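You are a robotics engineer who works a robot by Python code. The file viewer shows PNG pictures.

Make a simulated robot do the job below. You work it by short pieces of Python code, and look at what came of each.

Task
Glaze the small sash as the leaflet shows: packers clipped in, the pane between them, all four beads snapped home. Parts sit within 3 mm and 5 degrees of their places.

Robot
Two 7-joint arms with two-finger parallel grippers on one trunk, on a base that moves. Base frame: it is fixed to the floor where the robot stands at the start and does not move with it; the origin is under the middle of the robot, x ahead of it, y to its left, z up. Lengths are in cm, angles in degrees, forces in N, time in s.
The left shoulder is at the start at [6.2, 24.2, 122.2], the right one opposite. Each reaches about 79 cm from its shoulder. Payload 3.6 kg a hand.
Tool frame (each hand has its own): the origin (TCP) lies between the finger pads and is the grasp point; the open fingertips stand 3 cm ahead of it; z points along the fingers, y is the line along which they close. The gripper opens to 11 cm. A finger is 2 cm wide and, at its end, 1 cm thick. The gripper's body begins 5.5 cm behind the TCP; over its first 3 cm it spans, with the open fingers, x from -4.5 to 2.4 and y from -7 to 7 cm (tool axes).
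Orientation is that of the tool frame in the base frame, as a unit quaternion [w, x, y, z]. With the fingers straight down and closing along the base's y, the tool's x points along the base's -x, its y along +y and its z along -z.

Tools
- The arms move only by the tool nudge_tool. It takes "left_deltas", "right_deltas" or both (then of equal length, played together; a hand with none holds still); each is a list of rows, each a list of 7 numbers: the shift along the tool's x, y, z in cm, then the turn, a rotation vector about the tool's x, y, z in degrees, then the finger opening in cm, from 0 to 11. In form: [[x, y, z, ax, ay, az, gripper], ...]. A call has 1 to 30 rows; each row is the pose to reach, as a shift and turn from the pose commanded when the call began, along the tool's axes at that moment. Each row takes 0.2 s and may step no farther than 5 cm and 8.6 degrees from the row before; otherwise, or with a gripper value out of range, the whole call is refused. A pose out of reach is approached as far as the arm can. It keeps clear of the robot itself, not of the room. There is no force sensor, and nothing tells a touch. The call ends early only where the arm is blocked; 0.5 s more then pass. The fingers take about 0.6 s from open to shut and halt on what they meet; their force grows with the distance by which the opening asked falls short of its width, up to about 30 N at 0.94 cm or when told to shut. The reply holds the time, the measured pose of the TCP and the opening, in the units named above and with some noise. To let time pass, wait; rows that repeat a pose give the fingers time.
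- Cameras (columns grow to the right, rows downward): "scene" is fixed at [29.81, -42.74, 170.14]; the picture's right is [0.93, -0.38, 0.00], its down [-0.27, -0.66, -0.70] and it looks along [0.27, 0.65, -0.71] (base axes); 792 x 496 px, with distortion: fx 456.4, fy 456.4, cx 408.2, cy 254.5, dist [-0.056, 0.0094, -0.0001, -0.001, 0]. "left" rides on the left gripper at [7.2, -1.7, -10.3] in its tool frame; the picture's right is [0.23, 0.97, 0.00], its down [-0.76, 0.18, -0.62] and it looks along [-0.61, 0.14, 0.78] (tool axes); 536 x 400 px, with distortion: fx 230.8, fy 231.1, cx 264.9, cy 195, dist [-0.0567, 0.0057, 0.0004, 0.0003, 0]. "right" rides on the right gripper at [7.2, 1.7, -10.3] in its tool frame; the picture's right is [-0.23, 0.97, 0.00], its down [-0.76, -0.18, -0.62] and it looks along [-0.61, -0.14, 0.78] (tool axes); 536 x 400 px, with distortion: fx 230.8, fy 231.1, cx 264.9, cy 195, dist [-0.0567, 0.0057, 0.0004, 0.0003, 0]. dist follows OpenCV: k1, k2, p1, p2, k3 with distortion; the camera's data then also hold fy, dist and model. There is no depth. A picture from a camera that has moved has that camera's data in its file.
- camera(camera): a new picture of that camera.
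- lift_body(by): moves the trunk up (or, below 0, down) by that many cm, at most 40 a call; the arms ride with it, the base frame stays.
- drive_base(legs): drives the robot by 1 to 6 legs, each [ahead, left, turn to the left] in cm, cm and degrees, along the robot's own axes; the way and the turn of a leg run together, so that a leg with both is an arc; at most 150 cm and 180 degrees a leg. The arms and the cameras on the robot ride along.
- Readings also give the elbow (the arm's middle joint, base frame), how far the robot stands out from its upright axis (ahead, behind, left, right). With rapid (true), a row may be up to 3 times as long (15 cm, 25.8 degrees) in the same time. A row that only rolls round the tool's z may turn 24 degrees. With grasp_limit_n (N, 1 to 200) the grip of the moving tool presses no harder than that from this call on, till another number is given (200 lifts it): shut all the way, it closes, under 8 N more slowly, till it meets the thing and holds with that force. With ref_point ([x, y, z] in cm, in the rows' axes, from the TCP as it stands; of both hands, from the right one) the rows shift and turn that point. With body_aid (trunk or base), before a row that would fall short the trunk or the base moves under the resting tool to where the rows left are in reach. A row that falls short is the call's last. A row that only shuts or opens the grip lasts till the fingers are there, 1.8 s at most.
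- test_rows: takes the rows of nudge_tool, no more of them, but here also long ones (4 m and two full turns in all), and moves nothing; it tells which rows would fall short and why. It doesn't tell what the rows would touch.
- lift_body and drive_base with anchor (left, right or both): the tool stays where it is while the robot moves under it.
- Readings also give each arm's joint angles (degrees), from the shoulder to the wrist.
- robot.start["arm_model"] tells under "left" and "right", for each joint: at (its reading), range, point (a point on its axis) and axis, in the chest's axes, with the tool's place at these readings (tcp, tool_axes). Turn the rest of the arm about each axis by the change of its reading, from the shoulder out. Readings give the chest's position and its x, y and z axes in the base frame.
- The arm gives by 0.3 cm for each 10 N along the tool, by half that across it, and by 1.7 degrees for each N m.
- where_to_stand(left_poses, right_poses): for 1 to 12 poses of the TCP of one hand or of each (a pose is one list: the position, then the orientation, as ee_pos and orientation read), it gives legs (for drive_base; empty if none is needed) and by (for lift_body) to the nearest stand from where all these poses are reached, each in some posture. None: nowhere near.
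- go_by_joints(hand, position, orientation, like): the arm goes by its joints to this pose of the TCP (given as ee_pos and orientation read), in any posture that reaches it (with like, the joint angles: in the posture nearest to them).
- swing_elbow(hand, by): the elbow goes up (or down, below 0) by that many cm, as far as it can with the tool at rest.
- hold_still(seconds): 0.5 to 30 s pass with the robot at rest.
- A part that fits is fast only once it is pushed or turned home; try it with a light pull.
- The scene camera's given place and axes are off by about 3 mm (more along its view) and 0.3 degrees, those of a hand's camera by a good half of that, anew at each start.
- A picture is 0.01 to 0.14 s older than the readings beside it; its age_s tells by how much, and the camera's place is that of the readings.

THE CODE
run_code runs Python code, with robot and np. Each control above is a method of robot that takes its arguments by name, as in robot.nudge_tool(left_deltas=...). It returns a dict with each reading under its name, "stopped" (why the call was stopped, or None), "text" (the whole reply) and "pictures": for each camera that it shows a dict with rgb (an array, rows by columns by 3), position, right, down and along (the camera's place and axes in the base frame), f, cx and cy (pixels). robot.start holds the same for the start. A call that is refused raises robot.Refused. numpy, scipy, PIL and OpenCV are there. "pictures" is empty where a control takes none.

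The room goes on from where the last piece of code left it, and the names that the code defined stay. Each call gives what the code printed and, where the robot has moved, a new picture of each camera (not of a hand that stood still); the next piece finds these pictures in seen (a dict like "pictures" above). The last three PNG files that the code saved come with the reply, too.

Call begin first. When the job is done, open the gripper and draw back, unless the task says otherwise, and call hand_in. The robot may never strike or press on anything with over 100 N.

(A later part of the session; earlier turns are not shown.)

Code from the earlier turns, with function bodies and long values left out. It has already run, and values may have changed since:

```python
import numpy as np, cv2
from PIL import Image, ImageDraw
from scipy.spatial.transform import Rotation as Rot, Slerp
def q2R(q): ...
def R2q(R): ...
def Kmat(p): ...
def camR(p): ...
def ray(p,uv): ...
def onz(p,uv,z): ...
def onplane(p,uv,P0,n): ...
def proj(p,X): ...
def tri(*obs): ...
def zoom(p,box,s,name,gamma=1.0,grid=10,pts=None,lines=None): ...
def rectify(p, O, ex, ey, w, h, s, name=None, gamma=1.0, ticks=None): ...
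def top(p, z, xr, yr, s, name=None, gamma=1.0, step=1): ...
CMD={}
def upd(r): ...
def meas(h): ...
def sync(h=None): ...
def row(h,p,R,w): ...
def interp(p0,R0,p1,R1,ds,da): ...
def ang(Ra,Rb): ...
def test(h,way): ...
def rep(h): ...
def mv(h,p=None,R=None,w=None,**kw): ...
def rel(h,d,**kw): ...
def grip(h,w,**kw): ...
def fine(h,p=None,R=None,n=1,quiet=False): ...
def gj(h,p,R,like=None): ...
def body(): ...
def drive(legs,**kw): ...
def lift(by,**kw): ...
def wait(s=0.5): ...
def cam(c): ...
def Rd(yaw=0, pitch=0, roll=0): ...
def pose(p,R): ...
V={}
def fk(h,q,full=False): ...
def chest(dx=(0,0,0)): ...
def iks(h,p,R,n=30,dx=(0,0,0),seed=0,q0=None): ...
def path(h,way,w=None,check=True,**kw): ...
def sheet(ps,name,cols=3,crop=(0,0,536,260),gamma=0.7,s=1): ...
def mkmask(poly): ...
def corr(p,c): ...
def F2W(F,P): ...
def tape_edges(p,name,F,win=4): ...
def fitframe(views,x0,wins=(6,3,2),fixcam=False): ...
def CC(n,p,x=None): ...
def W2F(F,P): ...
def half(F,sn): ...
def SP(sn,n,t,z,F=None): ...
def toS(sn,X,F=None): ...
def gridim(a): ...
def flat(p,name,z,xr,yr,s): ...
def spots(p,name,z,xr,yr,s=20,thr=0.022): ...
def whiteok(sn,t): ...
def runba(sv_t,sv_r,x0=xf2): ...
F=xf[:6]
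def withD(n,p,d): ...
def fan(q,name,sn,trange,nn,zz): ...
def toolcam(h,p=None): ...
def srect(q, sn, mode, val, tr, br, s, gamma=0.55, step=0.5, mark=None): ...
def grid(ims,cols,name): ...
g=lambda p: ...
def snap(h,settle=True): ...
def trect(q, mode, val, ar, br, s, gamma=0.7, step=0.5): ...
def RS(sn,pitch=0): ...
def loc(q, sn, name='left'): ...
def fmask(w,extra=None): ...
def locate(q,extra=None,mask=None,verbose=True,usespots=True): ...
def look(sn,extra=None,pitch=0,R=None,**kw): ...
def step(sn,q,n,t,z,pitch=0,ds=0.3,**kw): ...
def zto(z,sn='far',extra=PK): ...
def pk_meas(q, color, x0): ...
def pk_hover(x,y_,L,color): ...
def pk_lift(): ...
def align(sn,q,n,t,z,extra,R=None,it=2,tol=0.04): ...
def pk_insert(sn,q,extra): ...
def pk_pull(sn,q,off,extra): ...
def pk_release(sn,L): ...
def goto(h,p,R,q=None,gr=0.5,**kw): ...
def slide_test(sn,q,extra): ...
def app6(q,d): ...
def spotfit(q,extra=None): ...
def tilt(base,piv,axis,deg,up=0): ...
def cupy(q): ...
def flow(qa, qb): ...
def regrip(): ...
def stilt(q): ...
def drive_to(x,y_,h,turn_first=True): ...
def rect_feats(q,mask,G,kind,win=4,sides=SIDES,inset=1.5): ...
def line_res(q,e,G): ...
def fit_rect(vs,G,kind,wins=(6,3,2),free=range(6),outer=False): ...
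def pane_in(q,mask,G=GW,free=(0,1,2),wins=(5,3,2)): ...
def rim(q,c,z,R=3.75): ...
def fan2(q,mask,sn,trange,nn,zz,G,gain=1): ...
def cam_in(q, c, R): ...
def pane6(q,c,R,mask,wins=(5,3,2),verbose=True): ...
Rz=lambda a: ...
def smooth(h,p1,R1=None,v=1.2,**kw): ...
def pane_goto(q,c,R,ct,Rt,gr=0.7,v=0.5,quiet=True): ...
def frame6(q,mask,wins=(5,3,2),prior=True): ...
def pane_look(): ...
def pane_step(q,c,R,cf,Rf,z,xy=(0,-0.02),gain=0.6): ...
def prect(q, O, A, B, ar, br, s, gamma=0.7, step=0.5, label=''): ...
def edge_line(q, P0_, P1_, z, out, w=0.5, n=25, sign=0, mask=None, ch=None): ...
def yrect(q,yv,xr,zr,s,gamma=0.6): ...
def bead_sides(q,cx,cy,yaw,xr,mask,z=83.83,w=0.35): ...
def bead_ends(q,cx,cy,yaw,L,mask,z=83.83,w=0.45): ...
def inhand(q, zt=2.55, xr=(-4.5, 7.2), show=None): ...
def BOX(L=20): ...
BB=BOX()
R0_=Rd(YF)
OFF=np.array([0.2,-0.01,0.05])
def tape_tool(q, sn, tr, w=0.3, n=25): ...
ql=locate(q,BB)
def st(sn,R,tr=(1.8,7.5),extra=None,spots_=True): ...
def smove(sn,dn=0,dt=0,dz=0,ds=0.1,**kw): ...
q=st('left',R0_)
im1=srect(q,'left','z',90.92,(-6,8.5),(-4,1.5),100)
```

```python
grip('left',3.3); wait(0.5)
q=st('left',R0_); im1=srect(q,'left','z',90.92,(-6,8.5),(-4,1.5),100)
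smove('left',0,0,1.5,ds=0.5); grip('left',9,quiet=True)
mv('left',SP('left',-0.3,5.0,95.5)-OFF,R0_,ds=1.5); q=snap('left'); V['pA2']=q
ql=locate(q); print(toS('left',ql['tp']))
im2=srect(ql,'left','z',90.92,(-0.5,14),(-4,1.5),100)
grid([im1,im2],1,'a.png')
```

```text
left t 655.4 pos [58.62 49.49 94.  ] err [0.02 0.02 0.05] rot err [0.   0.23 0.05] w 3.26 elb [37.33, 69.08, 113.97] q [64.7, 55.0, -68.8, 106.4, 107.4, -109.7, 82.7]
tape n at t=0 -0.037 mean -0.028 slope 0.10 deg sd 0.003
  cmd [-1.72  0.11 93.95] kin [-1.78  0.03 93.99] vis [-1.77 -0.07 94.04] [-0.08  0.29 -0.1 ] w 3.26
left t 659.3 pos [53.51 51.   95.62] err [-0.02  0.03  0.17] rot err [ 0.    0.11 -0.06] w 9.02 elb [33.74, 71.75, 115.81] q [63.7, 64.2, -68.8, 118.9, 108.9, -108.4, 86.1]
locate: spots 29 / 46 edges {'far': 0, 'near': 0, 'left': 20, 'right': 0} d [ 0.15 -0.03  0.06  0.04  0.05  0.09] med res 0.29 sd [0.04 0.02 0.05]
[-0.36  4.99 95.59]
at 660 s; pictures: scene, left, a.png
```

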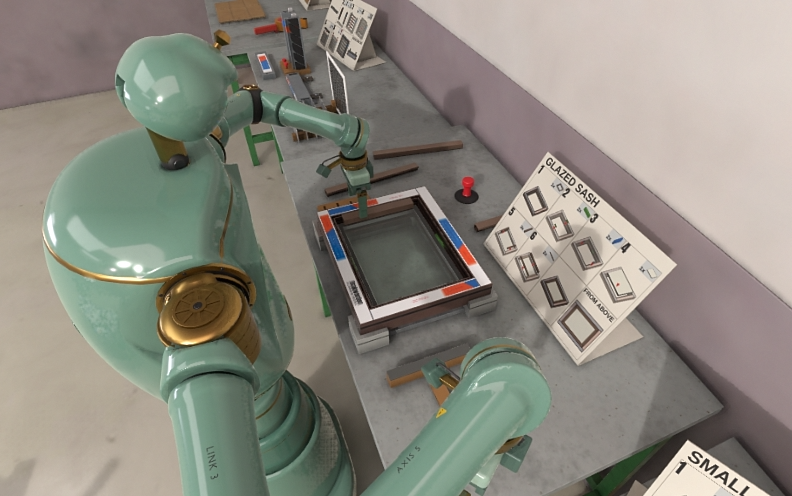

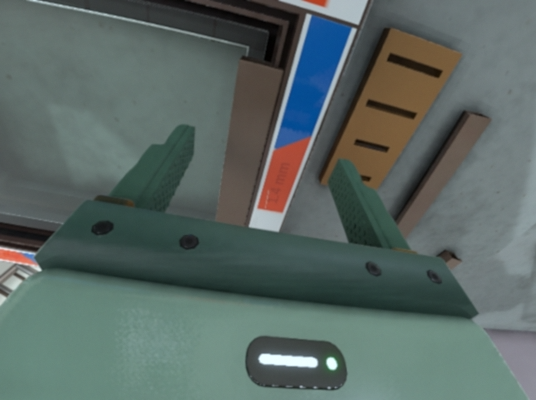

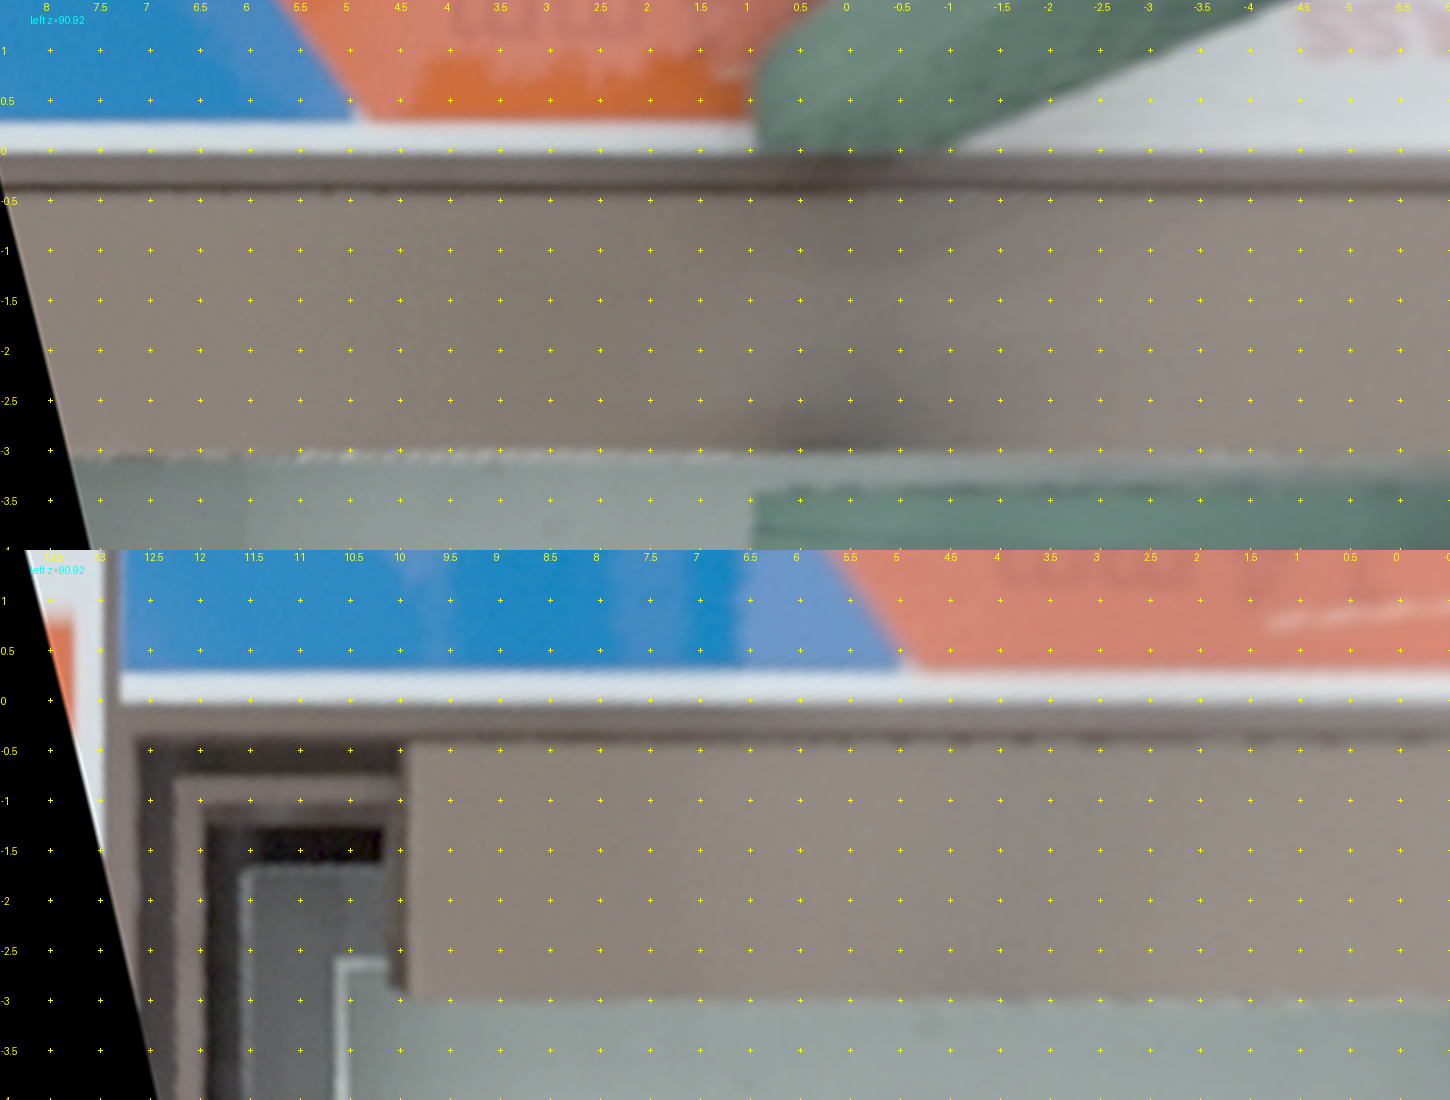

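```python
def prof(q,sn,mode,fix,rng,z=90.92,n=200):
    # mean colour profile along t (mode 't', averaged over n in fix) or along n (mode 'n', averaged over t in fix)
    a=np.linspace(rng[0],rng[1],n); b=np.linspace(fix[0],fix[1],25); A_,B_=np.meshgrid(a,b)
    X=SP(sn,B_,A_,z) if mode=='t' else SP(sn,A_,B_,z)
    U=proj(q,X).astype(np.float32); v=cv2.remap(q['rgb'].astype(np.float32),U[...,0],U[...,1],cv2.INTER_CUBIC).mean(0)
    return a,v
def edges1(q,sn,mode,fix,rng,z=90.92,thr=40):
    a,v=prof(q,sn,mode,fix,rng,z); f=v[:,0]; g=np.gradient(f,a); out=[]
    for i in range(1,len(a)-1):
        if abs(g[i])>thr and abs(g[i])>=abs(g[i-1]) and abs(g[i])>abs(g[i+1]):
            j=i;k=i
            while j>0 and g[j-1]*np.sign(g[i])>0.5*abs(g[i]): j-=1
            while k<len(a)-1 and g[k+1]*np.sign(g[i])>0.5*abs(g[i]): k+=1
            w=np.abs(g[j:k+1])-0.45*abs(g[i]); e=(round(float((a[j:k+1]*w).sum()/w.sum()),3),int(g[i]))
            if not out or abs(out[-1][0]-e[0])>0.05: out.append(e)
    return out
print('near',edges1(ql,'left','t',(-2.9,-1.9),(9.3,13.3)))
mv('left',SP('left',-0.3,-15.9,95.5)-OFF,R0_,ds=2); q=snap('left'); V['pA3']=q
ql=locate(q,usespots=False); print(toS('left',ql['tp']),toS('left',ql['position']))
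print('far',edges1(ql,'left','t',(-2.9,-1.9),(-13.6,-9.3)))
im1=srect(ql,'left','z',90.92,(-14.5,-7),(-4,1.5),100)
mv('left',SP('left',-0.3,-8,95.5)-OFF,R0_,ds=2); q=snap('left'); V['pA4']=q
ql=locate(q,usespots=False); print(toS('left',ql['tp']),toS('left',ql['position']))
print('far',edges1(ql,'left','t',(-2.9,-1.9),(-13.6,-9.3)))
im2=srect(ql,'left','z',90.92,(-14.5,-7),(-4,1.5),100)
grid([im1,im2],2,'a.png')
```

```text
near [(9.769, 48), (9.915, -496), (10.134, 138), (10.529, 84), (10.644, -229), (11.477, 244), (11.594, -481), (11.811, -40), (11.967, 604), (12.234, -448), (12.627, 496), (12.81, -350)]
left t 662.5 pos [74.62 50.51 95.36] err [ 0.19 -0.15 -0.09] rot err [-0.11  0.46 -0.06] w 9.02 elb [46.77, 58.34, 115.18] q [76.2, 29.9, -65.7, 54.6, 104.5, -111.5, 56.2]
locate: spots 0 / 0 edges {'far': 26, 'near': 0, 'left': 11, 'right': 0} d [-0.02  0.04 -0.    0.01  0.   -0.02] med res 0.05 sd [0.03 0.02 0.08]
[ -0.35 -15.87  95.4 ] [ -1.93  -8.76 105.42]
far [(-13.097, 45), (-12.927, -879), (-12.772, 71), (-12.596, -290), (-12.364, -76), (-12.123, 316), (-11.836, -173), (-11.168, -72), (-10.932, 357), (-9.951, 243)]
left t 664.2 pos [66.67 50.71 95.32] err [ 0.14 -0.07 -0.13] rot err [-0.   -0.    0.16] w 9.02 elb [41.66, 65.48, 114.08] q [70.5, 45.3, -67.5, 85.1, 109.0, -112.6, 71.9]
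locate: spots 0 / 0 edges {'far': 12, 'near': 0, 'left': 30, 'right': 0} d [ 0.02 -0.02  0.01 -0.01 -0.01  0.02] med res 0.08 sd [0.06 0.02 0.06]
[-0.33 -7.96 95.37] [ -1.91  -0.85 105.39]
far [(-12.926, -572), (-12.547, -306), (-11.978, 295), (-11.682, -272), (-11.27, -74), (-9.918, 373)]
at 665 s; pictures: scene, left, a.png
```

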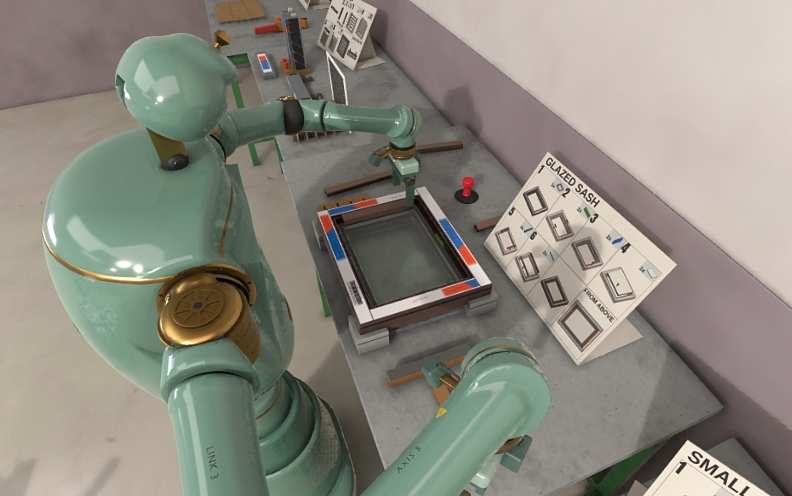

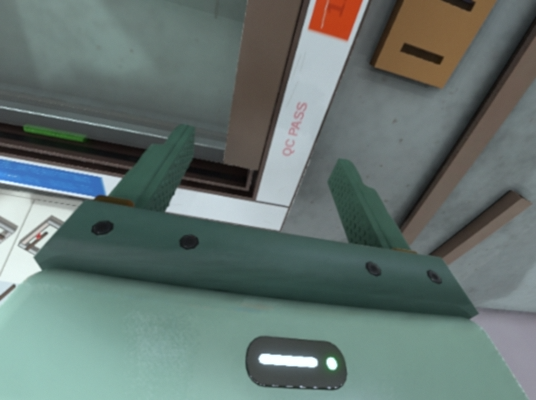

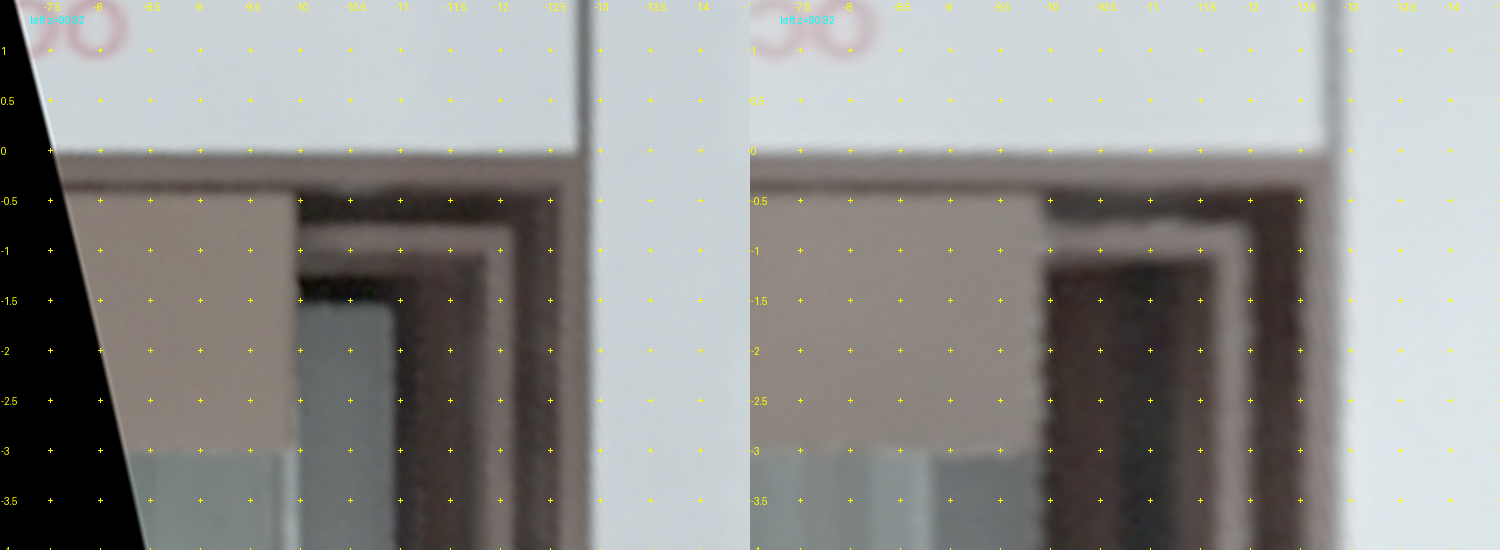

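```python
def side_view(sn,R,t=-3,n=-9,z=95.5,name=None):
    mv('left',SP(sn,n,t,z)-OFF,R,ds=2,quiet=True); q=snap('left'); ql=locate(q,usespots=False,verbose=False)
    cp=toS(sn,ql['position']); return ql,cp
grip('left',0,grasp_limit_n=200,quiet=True)
ql,cp=side_view('left',R0_); V['pA5']=ql; print(cp)
for tt in ((1.5,3.5),(-1,1),(-6,-4)): print(tt,edges1(ql,'left','n',tt,(-4.8,0.5),thr=60))
grid([srect(ql,'left','z',90.92,(-11,5),(-5.5,1.5),90),srect(ql,'left','n',-3.02,(-11,5),(88,93),90)],1,'a.png')
```

```text
[-10.57   4.1  105.53]
(1.5, 3.5) [(-4.756, -86), (-4.352, 241), (-3.888, -129), (-3.084, 133), (-0.47, -372), (-0.323, 287), (-0.183, -61), (-0.021, 753), (0.28, -245), (0.428, 137)]
(-1, 1) [(-4.754, -65), (-4.331, 151), (-3.889, -134), (-3.082, 141), (-0.477, -335), (-0.319, 277), (-0.02, 668), (0.277, -193), (0.44, 103)]
(-6, -4) [(-4.299, 113), (-3.879, -152), (-3.056, 117), (-0.485, -276), (-0.313, 209), (-0.026, 527)]
at 668 s; pictures: scene, left, a.png
```

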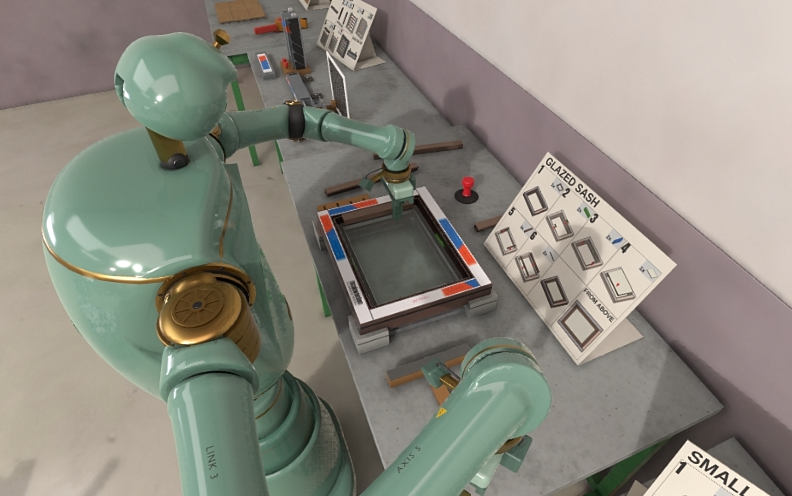

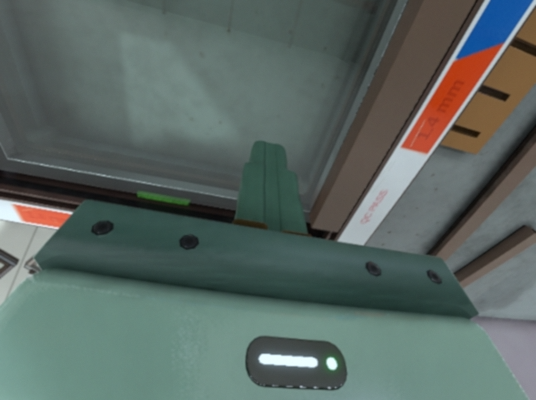

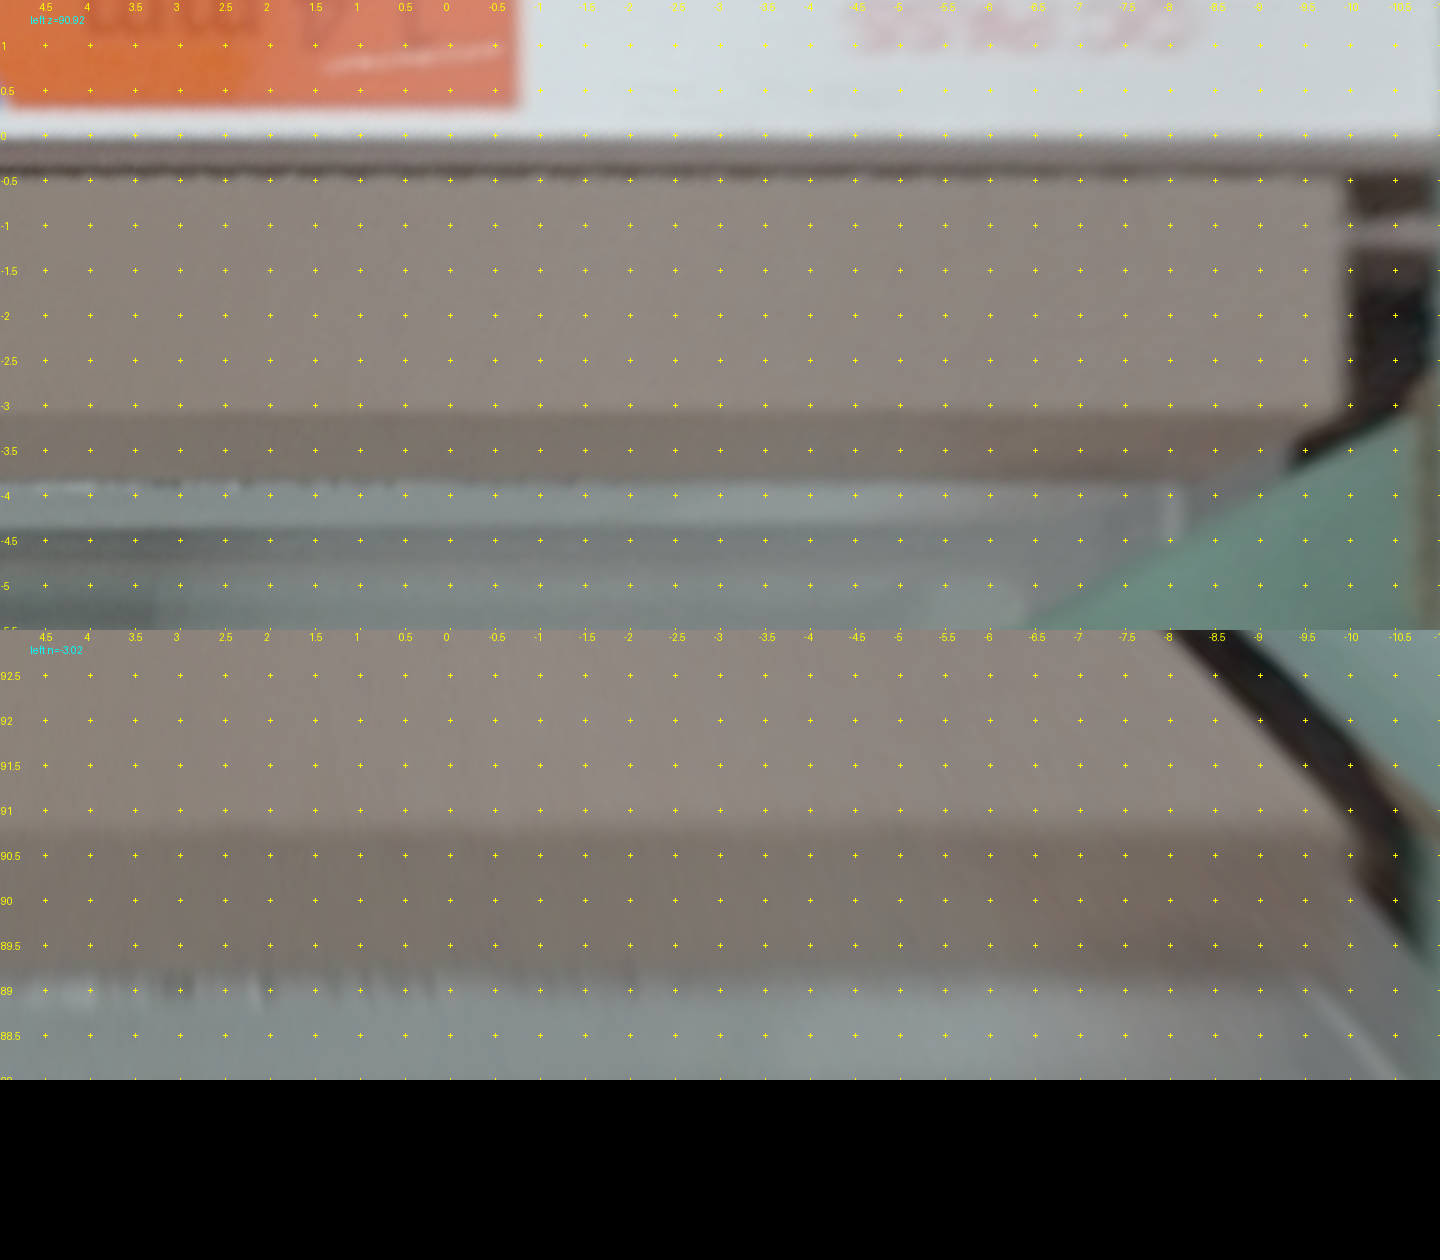

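```python
mv('left',SP('left',-1.6,0,95)-OFF,R0_,ds=1.5,quiet=True)
def pstate(sn,R,tt=(2.5,6.5)):
    q=snap('left'); ql=locate(q,usespots=False,verbose=False)
    print('cmd z %.2f'%q['cmd'][0][2],'kin',toS(sn,q['tp']),'vis',toS(sn,ql['tp']),np.degrees(Rot.from_matrix(R.T@ql['tR']).as_rotvec()),edges1(ql,sn,'n',tt,(-3.6,0.2),thr=80)); return ql
for z_ in (94.2,93.8,93.6,93.4,93.2,93.0):
    mv('left',np.r_[CMD['left'][0][:2],z_],ds=0.2,quiet=True); q=pstate('left',R0_)
mv('left',np.r_[CMD['left'][0][:2],94.2],ds=0.3,quiet=True); q=pstate('left',R0_)
mv('left',np.r_[CMD['left'][0][:2],95.5],ds=0.6,quiet=True)
ql,cp=side_view('left',R0_); V['pA6']=ql; print(cp)
for tt in ((1.5,3.5),(-1,1),(-6,-4)): print(tt,edges1(ql,'left','n',tt,(-4.8,0.5),thr=60))
for k in ('pA5','pA6'): print(edges1(V[k],'left','t',(-2.6,-1.9),(-10.5,-9.3)))
```

```text
cmd z 94.20 kin [-1.52  0.16 94.24] vis [-1.58  0.16 94.23] [-0.01  0.29 -0.04] [(-3.087, 106), (-2.979, -116), (-0.433, -402), (-0.303, 285), (-0.156, -88), (-0.018, 971)]
cmd z 93.80 kin [-1.61  0.11 94.  ] vis [-1.55  0.11 94.01] [-0.01  0.17 -0.02] [(-3.052, 174), (-2.943, -186), (-0.405, -288), (-0.288, 170), (-0.019, 974)]
cmd z 93.60 kin [-1.63  0.12 94.  ] vis [-1.56  0.12 94.01] [-0.12  0.06 -0.08] [(-3.054, 146), (-2.944, -167), (-0.405, -269), (-0.287, 155), (-0.019, 904)]
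cmd z 93.40 kin [-1.62  0.13 94.  ] vis [-1.57  0.13 94.01] [-0.08  0.11 -0.04] [(-3.054, 175), (-2.944, -209), (-0.406, -296), (-0.288, 171), (-0.018, 1025)]
cmd z 93.20 kin [-1.55  0.2  94.01] vis [-1.57  0.2  94.01] [-0.12  0.01 -0.05] [(-3.053, 188), (-2.942, -206), (-0.406, -282), (-0.289, 169), (-0.019, 969)]
cmd z 93.00 kin [-1.56  0.21 94.01] vis [-1.57  0.21 94.01] [-0.13 -0.   -0.05] [(-3.053, 168), (-2.944, -211), (-0.407, -275), (-0.29, 174), (-0.018, 950)]
cmd z 94.20 kin [-1.69  0.14 94.34] vis [-1.66  0.14 94.35] [0.02 0.31 0.03] [(-3.068, 100), (-2.946, -133), (-0.407, -279), (-0.289, 167), (-0.018, 956)]
[-10.57   4.21 105.56]
(1.5, 3.5) [(-4.736, -87), (-4.33, 231), (-3.856, -199), (-3.724, 97), (-2.985, 124), (-0.421, -234), (-0.28, 129), (-0.009, 745), (0.294, -244), (0.447, 133)]
(-1, 1) [(-4.317, 151), (-3.853, -159), (-2.987, 127), (-0.431, -204), (-0.277, 123), (-0.011, 665), (0.288, -184), (0.455, 101)]
(-6, -4) [(-4.282, 111), (-3.857, -172), (-2.985, 129), (-0.446, -154), (-0.029, 72)]
[(-9.936, 263)]
[(-9.858, 154)]
at 680 s; pictures: scene
```

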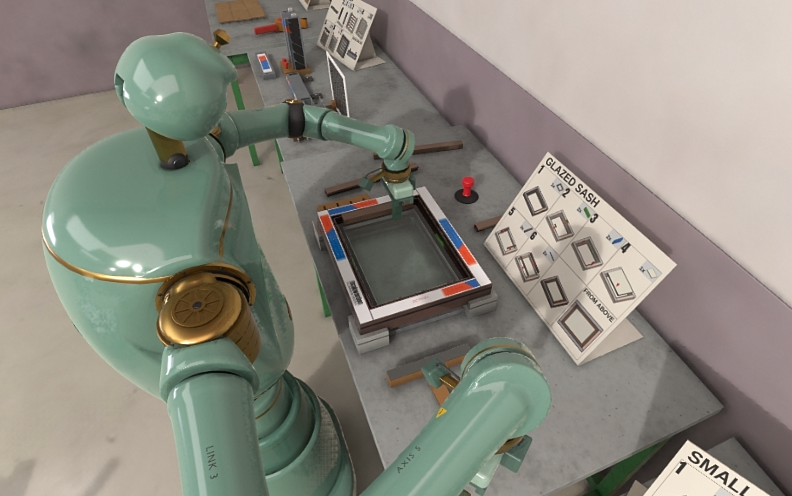

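```python
def ends_short(sn,R,sg):
    # sg=+1 for left, -1 for right: t = -sg*x
    ims=[]
    for t_,rng in ((5.6*sg,(9.3,13.3)),(-15.9*sg,(-13.3,-9.3))):
        n_=-0.4 if sn=='left' else -3.5
        mv('left',SP(sn,n_,t_,95.5)-OFF,R,ds=2.5,quiet=True); q=snap('left'); ql=locate(q,usespots=False,verbose=False)
        rng=tuple(sorted(np.array(rng)*sg))
        print(toS(sn,ql['position']),edges1(ql,sn,'t',(-2.7,-1.9),rng,thr=100))
        ims.append(srect(ql,sn,'z',90.92,(rng[0]-1.5,rng[1]+1),(-4,1.5),100))
    return ims
grip('left',9,quiet=True)
grid(ends_short('left',R0_,1),2,'a.png')
```

```text
[ -1.95  12.67 105.46] [(9.96, -475), (10.217, 211), (10.725, -142), (11.533, 348), (11.614, -129), (11.726, -527), (11.968, 555), (12.229, -422), (12.626, 584), (12.833, -103), (12.943, 1259), (13.135, 179), (13.274, -845)]
[ -2.02  -8.72 105.42] [(-12.926, -865), (-12.595, -306), (-12.367, -102), (-12.124, 317), (-11.832, -188), (-10.925, 356), (-9.913, 244)]
at 686 s; pictures: scene, left, a.png
```

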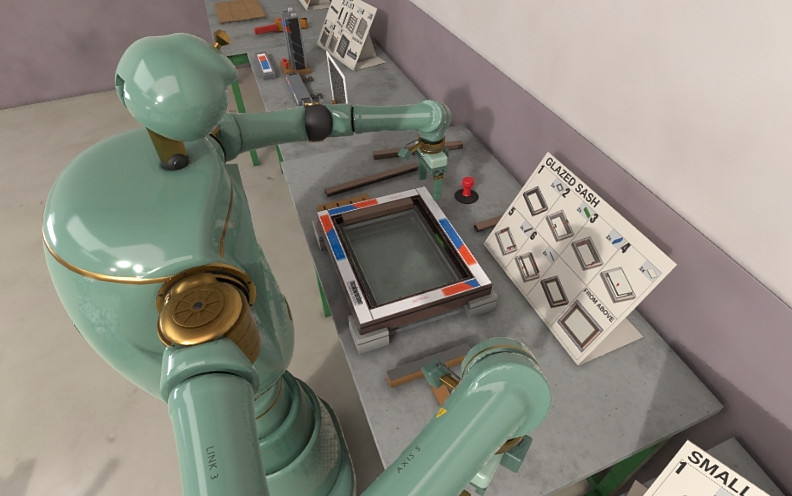

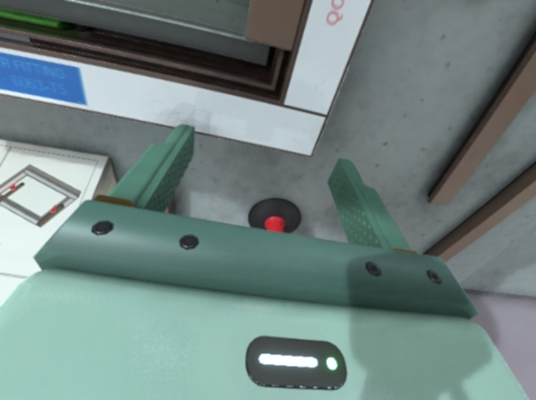

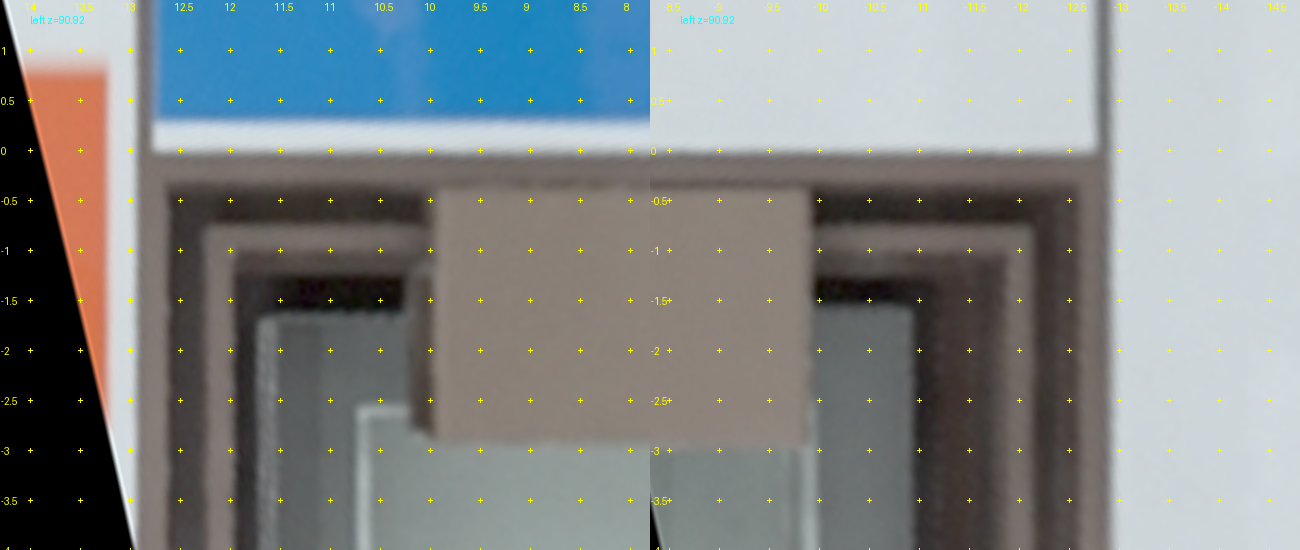

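```python
mv('left',[75,47,101],R0_,ds=2,quiet=True); grip('left',11,quiet=True)
drive_to(20,21,0)
print(CMD['left'][0])
mv('left',[82,41.3,100],Rd(0,10),ds=2); q1=snap('left'); V['bB1']=q1
mv('left',[82,36,100],Rd(0,10),ds=2); q2=snap('left'); V['bB2']=q2
tc=toolcam('left')
for u in [(88,200),(442,254),(35,260),(478,315)]: print(u,onz(tc,np.array(u,float),-5.5))
Image.fromarray(np.hstack([q1['rgb'],q2['rgb']])).resize((1608,600)).save('b.png')
top(q1,83.85,(80,107),(30,52),38,'a.png',gamma=0.7,step=1)
```

```text
base [20.65, 21.04, -0.2] chest [24.23, 21.16, 123.71] [0.107, 0.0, 0.9943] out [67.0, 32.5, 43.5, 61.7] travel [-35.1, 41.2]
[ 81.51  47.35 100.98]
left t 690.6 pos [81.93 41.07 99.91] err [-0.07 -0.23 -0.09] rot err [0.11 0.02 0.01] w 11.0 elb [54.09, 56.67, 115.9] q [78.7, 26.1, -67.3, 68.6, 98.8, -109.2, 72.8]
left t 692.3 pos [81.97 35.78 99.98] err [-0.03 -0.22 -0.02] rot err [0.11 0.02 0.01] w 11.0 elb [55.37, 52.98, 116.15] q [79.8, 19.2, -68.9, 65.5, 97.9, -109.4, 77.0]
(88, 200) [ 2.39 -5.31 -5.5 ]
(442, 254) [ 2.57  5.38 -5.5 ]
(35, 260) [-1.09 -8.02 -5.5 ]
(478, 315) [-1.08 10.59 -5.5 ]
at 693 s; pictures: scene, right, left, b.png, a.png
```

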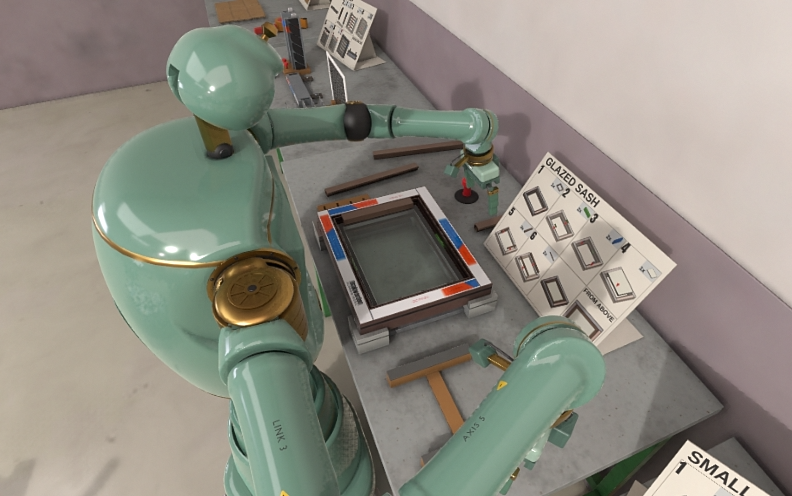

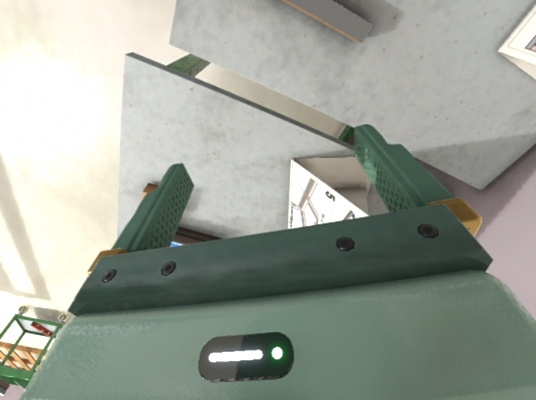

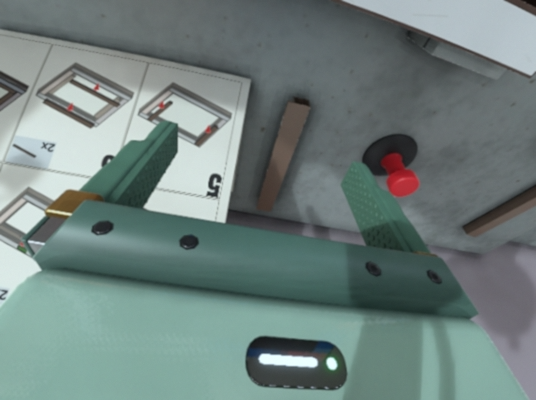

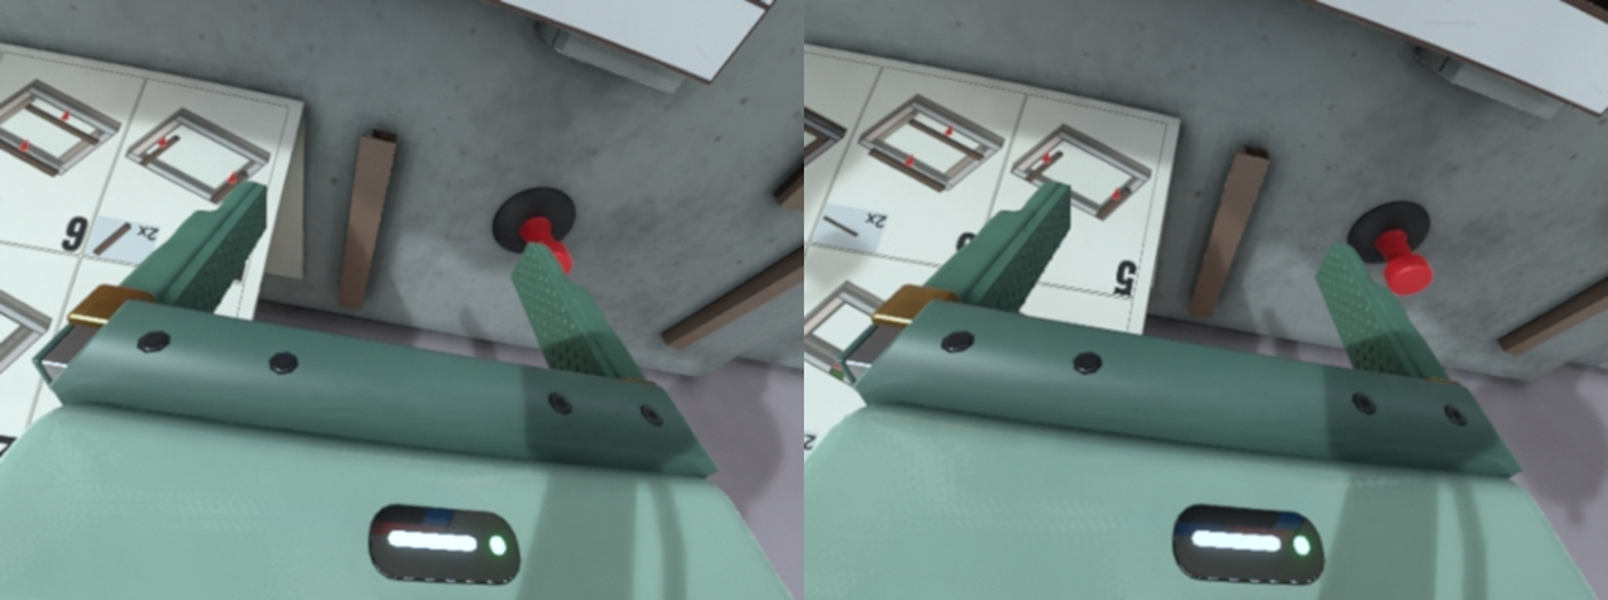

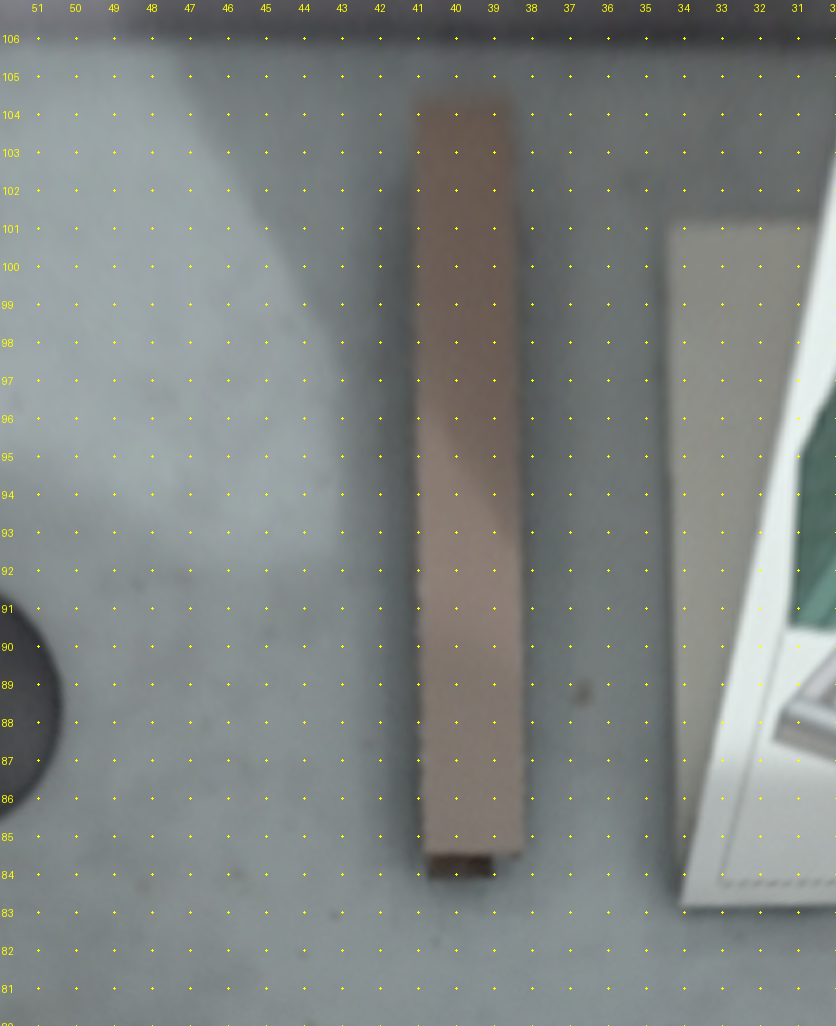

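```python
RBp=Rd(0.7,10); RB=Rd(0.7)
print(test('left',[(np.array([85.5,39.6,92.]),RBp),(np.array([85.5,39.6,86.1]),RBp),(np.array([83,45.2,86.1]),RBp),(np.array([83,45.2,92]),RB),(np.array([92,45.3,92]),RB),(np.array([92,45.3,86.3]),RB)]))
for k in ('b0','bA9','bB1'):
    pass
grid([top(V['bA9'],82,(70,92),(36,62),25,gamma=0.7,step=2),top(V['bB1'],82,(70,92),(36,62),25,gamma=0.7,step=2)],2,'a.png')
```

```text
left hand would fall short: row 5, 6 (row 5: the arm is stretched; short by 6.8 cm and 0.0 degrees; the last pose is in reach with the trunk moved by -30.0 cm; with body_aid the robot looks for a place from which the rows are in reach)
Traceback (most recent call last):
  File "code125", line 5, in <module>
    grid([top(V['bA9'],82,(70,92),(36,62),25,gamma=0.7,step=2),top(V['bB1'],82,(70,92),(36,62),25,gamma=0.7,step=2)],2,'a.png')
    ~~~~^^^^^^^^^^^^^^^^^^^^^^^^^^^^^^^^^^^^^^^^^^^^^^^^^^^^^^^^^^^^^^^^^^^^^^^^^^^^^^^^^^^^^^^^^^^^^^^^^^^^^^^^^^^^^^^^^^^^^^^
  File "code27", line 21, in grid
    h=max(i.shape[0] for i in ims); w=max(i.shape[1] for i in ims); o=np.zeros((h*(-(-len(ims)//cols)),w*cols,3),np.uint8)
  File "code27", line 21, in <genexpr>
    h=max(i.shape[0] for i in ims); w=max(i.shape[1] for i in ims); o=np.zeros((h*(-(-len(ims)//cols)),w*cols,3),np.uint8)
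          ^^^^^^^
AttributeError: 'Image' object has no attribute 'shape'. Did you mean: 'save'?
at 693 s; pictures: scene
```

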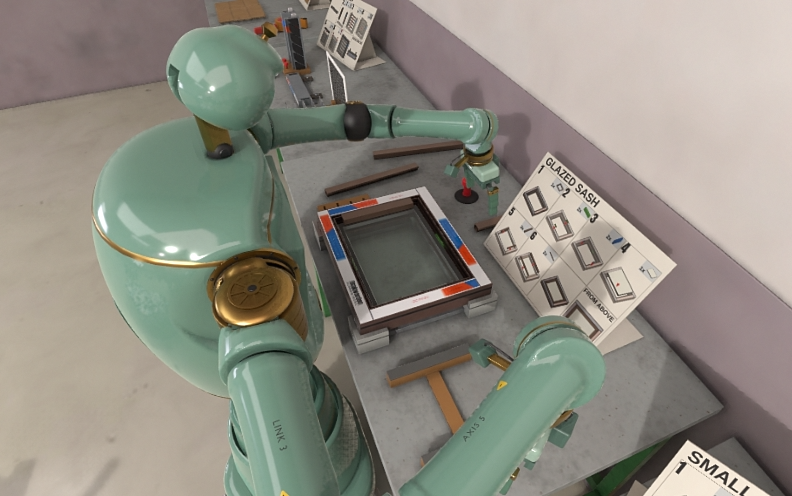

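```python
smooth('left',[70,48,104],Rd(20),v=2.5)
drive_to(19.5,27,-30)
print(CMD['left'][0])
print(test('left',[(np.array([80,39.6,100.]),RBp),(np.array([85.5,39.6,92.]),RBp),(np.array([85.5,39.6,86.1]),RBp),(np.array([83,45.2,86.1]),RBp),(np.array([83,45.2,92]),RB),(np.array([92,45.3,92]),RB),(np.array([92,45.3,86.3]),RB),(np.array([92,45.3,100]),RB),(np.array([58,19,100]),R0_),(np.array([58,19,94]),R0_)]))
grid([np.array(top(V['bA9'],82,(70,92),(36,62),25,gamma=0.7,step=2)),np.array(top(V['bB1'],82,(70,92),(36,62),25,gamma=0.7,step=2))],2,'a.png')
```

```text
left t 695.3 pos [ 69.99  47.88 103.91] err [-0.01 -0.12 -0.09] rot err [ 0.   -0.    0.04] w 11.0 elb [48.33, 66.73, 119.77] q [83.9, 48.8, -74.0, 97.6, 124.2, -120.7, 108.6]
base [19.03, 27.42, -30.1] chest [22.42, 25.36, 123.68] [0.0919, -0.0525, 0.9944] out [55.0, 31.1, 53.1, 61.6] travel [-35.1, 41.2]
[ 75.4   25.49 103.96]
every row is in reach
at 698 s; pictures: scene, right, left, a.png
```

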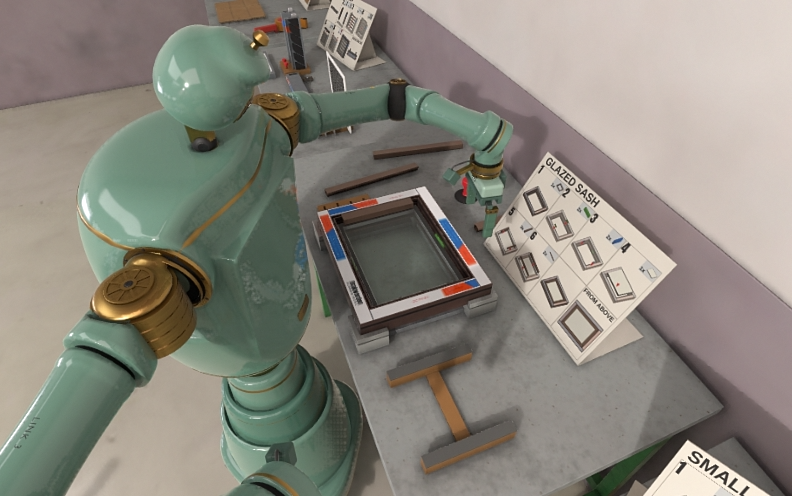

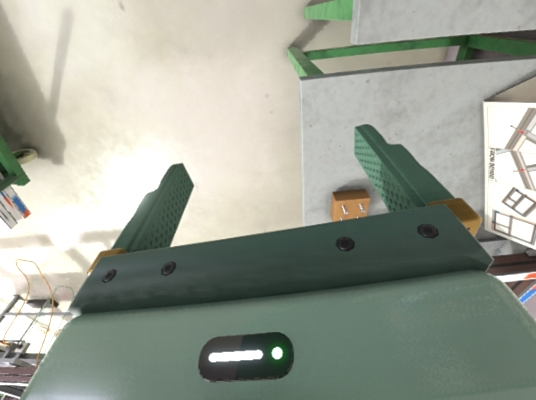

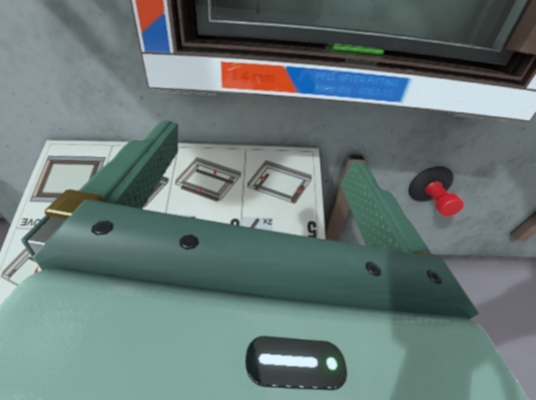

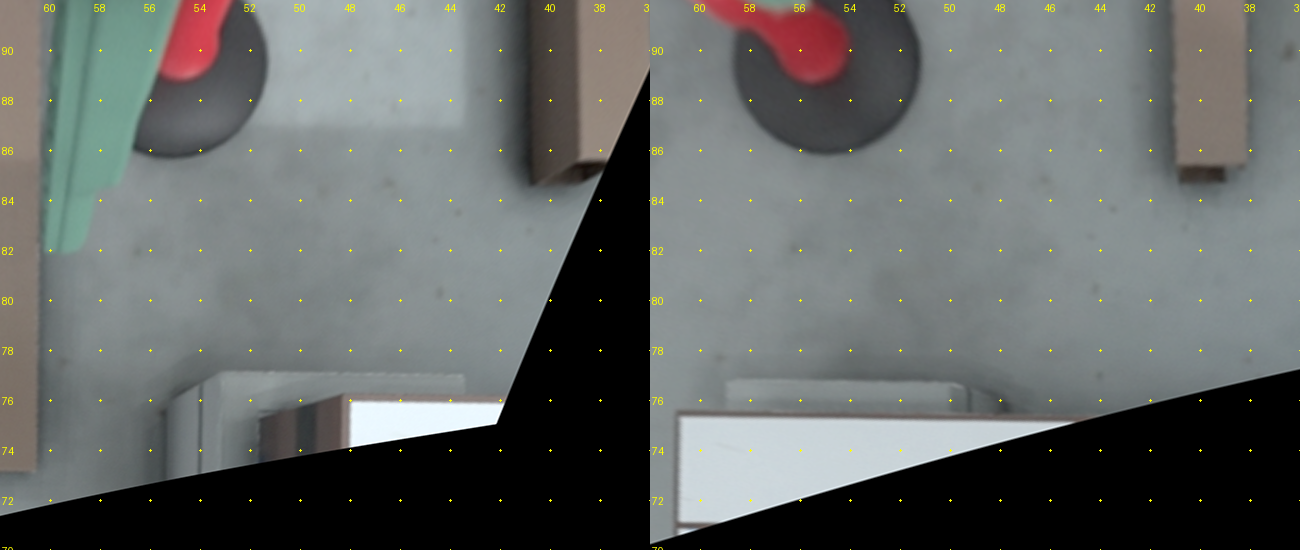

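```python
grip('left',4.4,quiet=True)
smooth('left',[80,39.6,101],RBp,v=2)
smooth('left',[85.3,39.6,91],RBp,v=1.2)
q=snap('left'); V['bB3']=q; mk=fmask(4.4)
bead_sides(q,94.5,39.67,0.7,(-9.5,9.5),mk); print(q['tp'])
top(q,83.85,(80,98),(31,48),45,'a.png',gamma=0.7,step=1)
```

```text
left t 701.8 pos [ 79.95  39.38 100.98] err [-0.05 -0.22 -0.02] rot err [ 0.05 -0.1  -0.01] w 4.36 elb [61.04, 63.81, 119.77] q [73.1, 70.9, -68.9, 105.5, 106.7, -105.2, 97.2]
left t 705.3 pos [85.24 39.33 90.93] err [-0.06 -0.27 -0.07] rot err [ 0.05 -0.1  -0.01] w 4.36 elb [62.37, 60.16, 115.14] q [63.7, 61.2, -69.3, 85.1, 93.4, -89.1, 81.0]
side 1 n 33 range -9.5 3.7 dyaw 0.21 off 1.337 sd 0.024
side -1 n 33 range -9.5 4.1 dyaw 0.03 off -1.323 sd 0.026
[85.26 39.34 90.96]
at 706 s; pictures: scene, left, a.png
```

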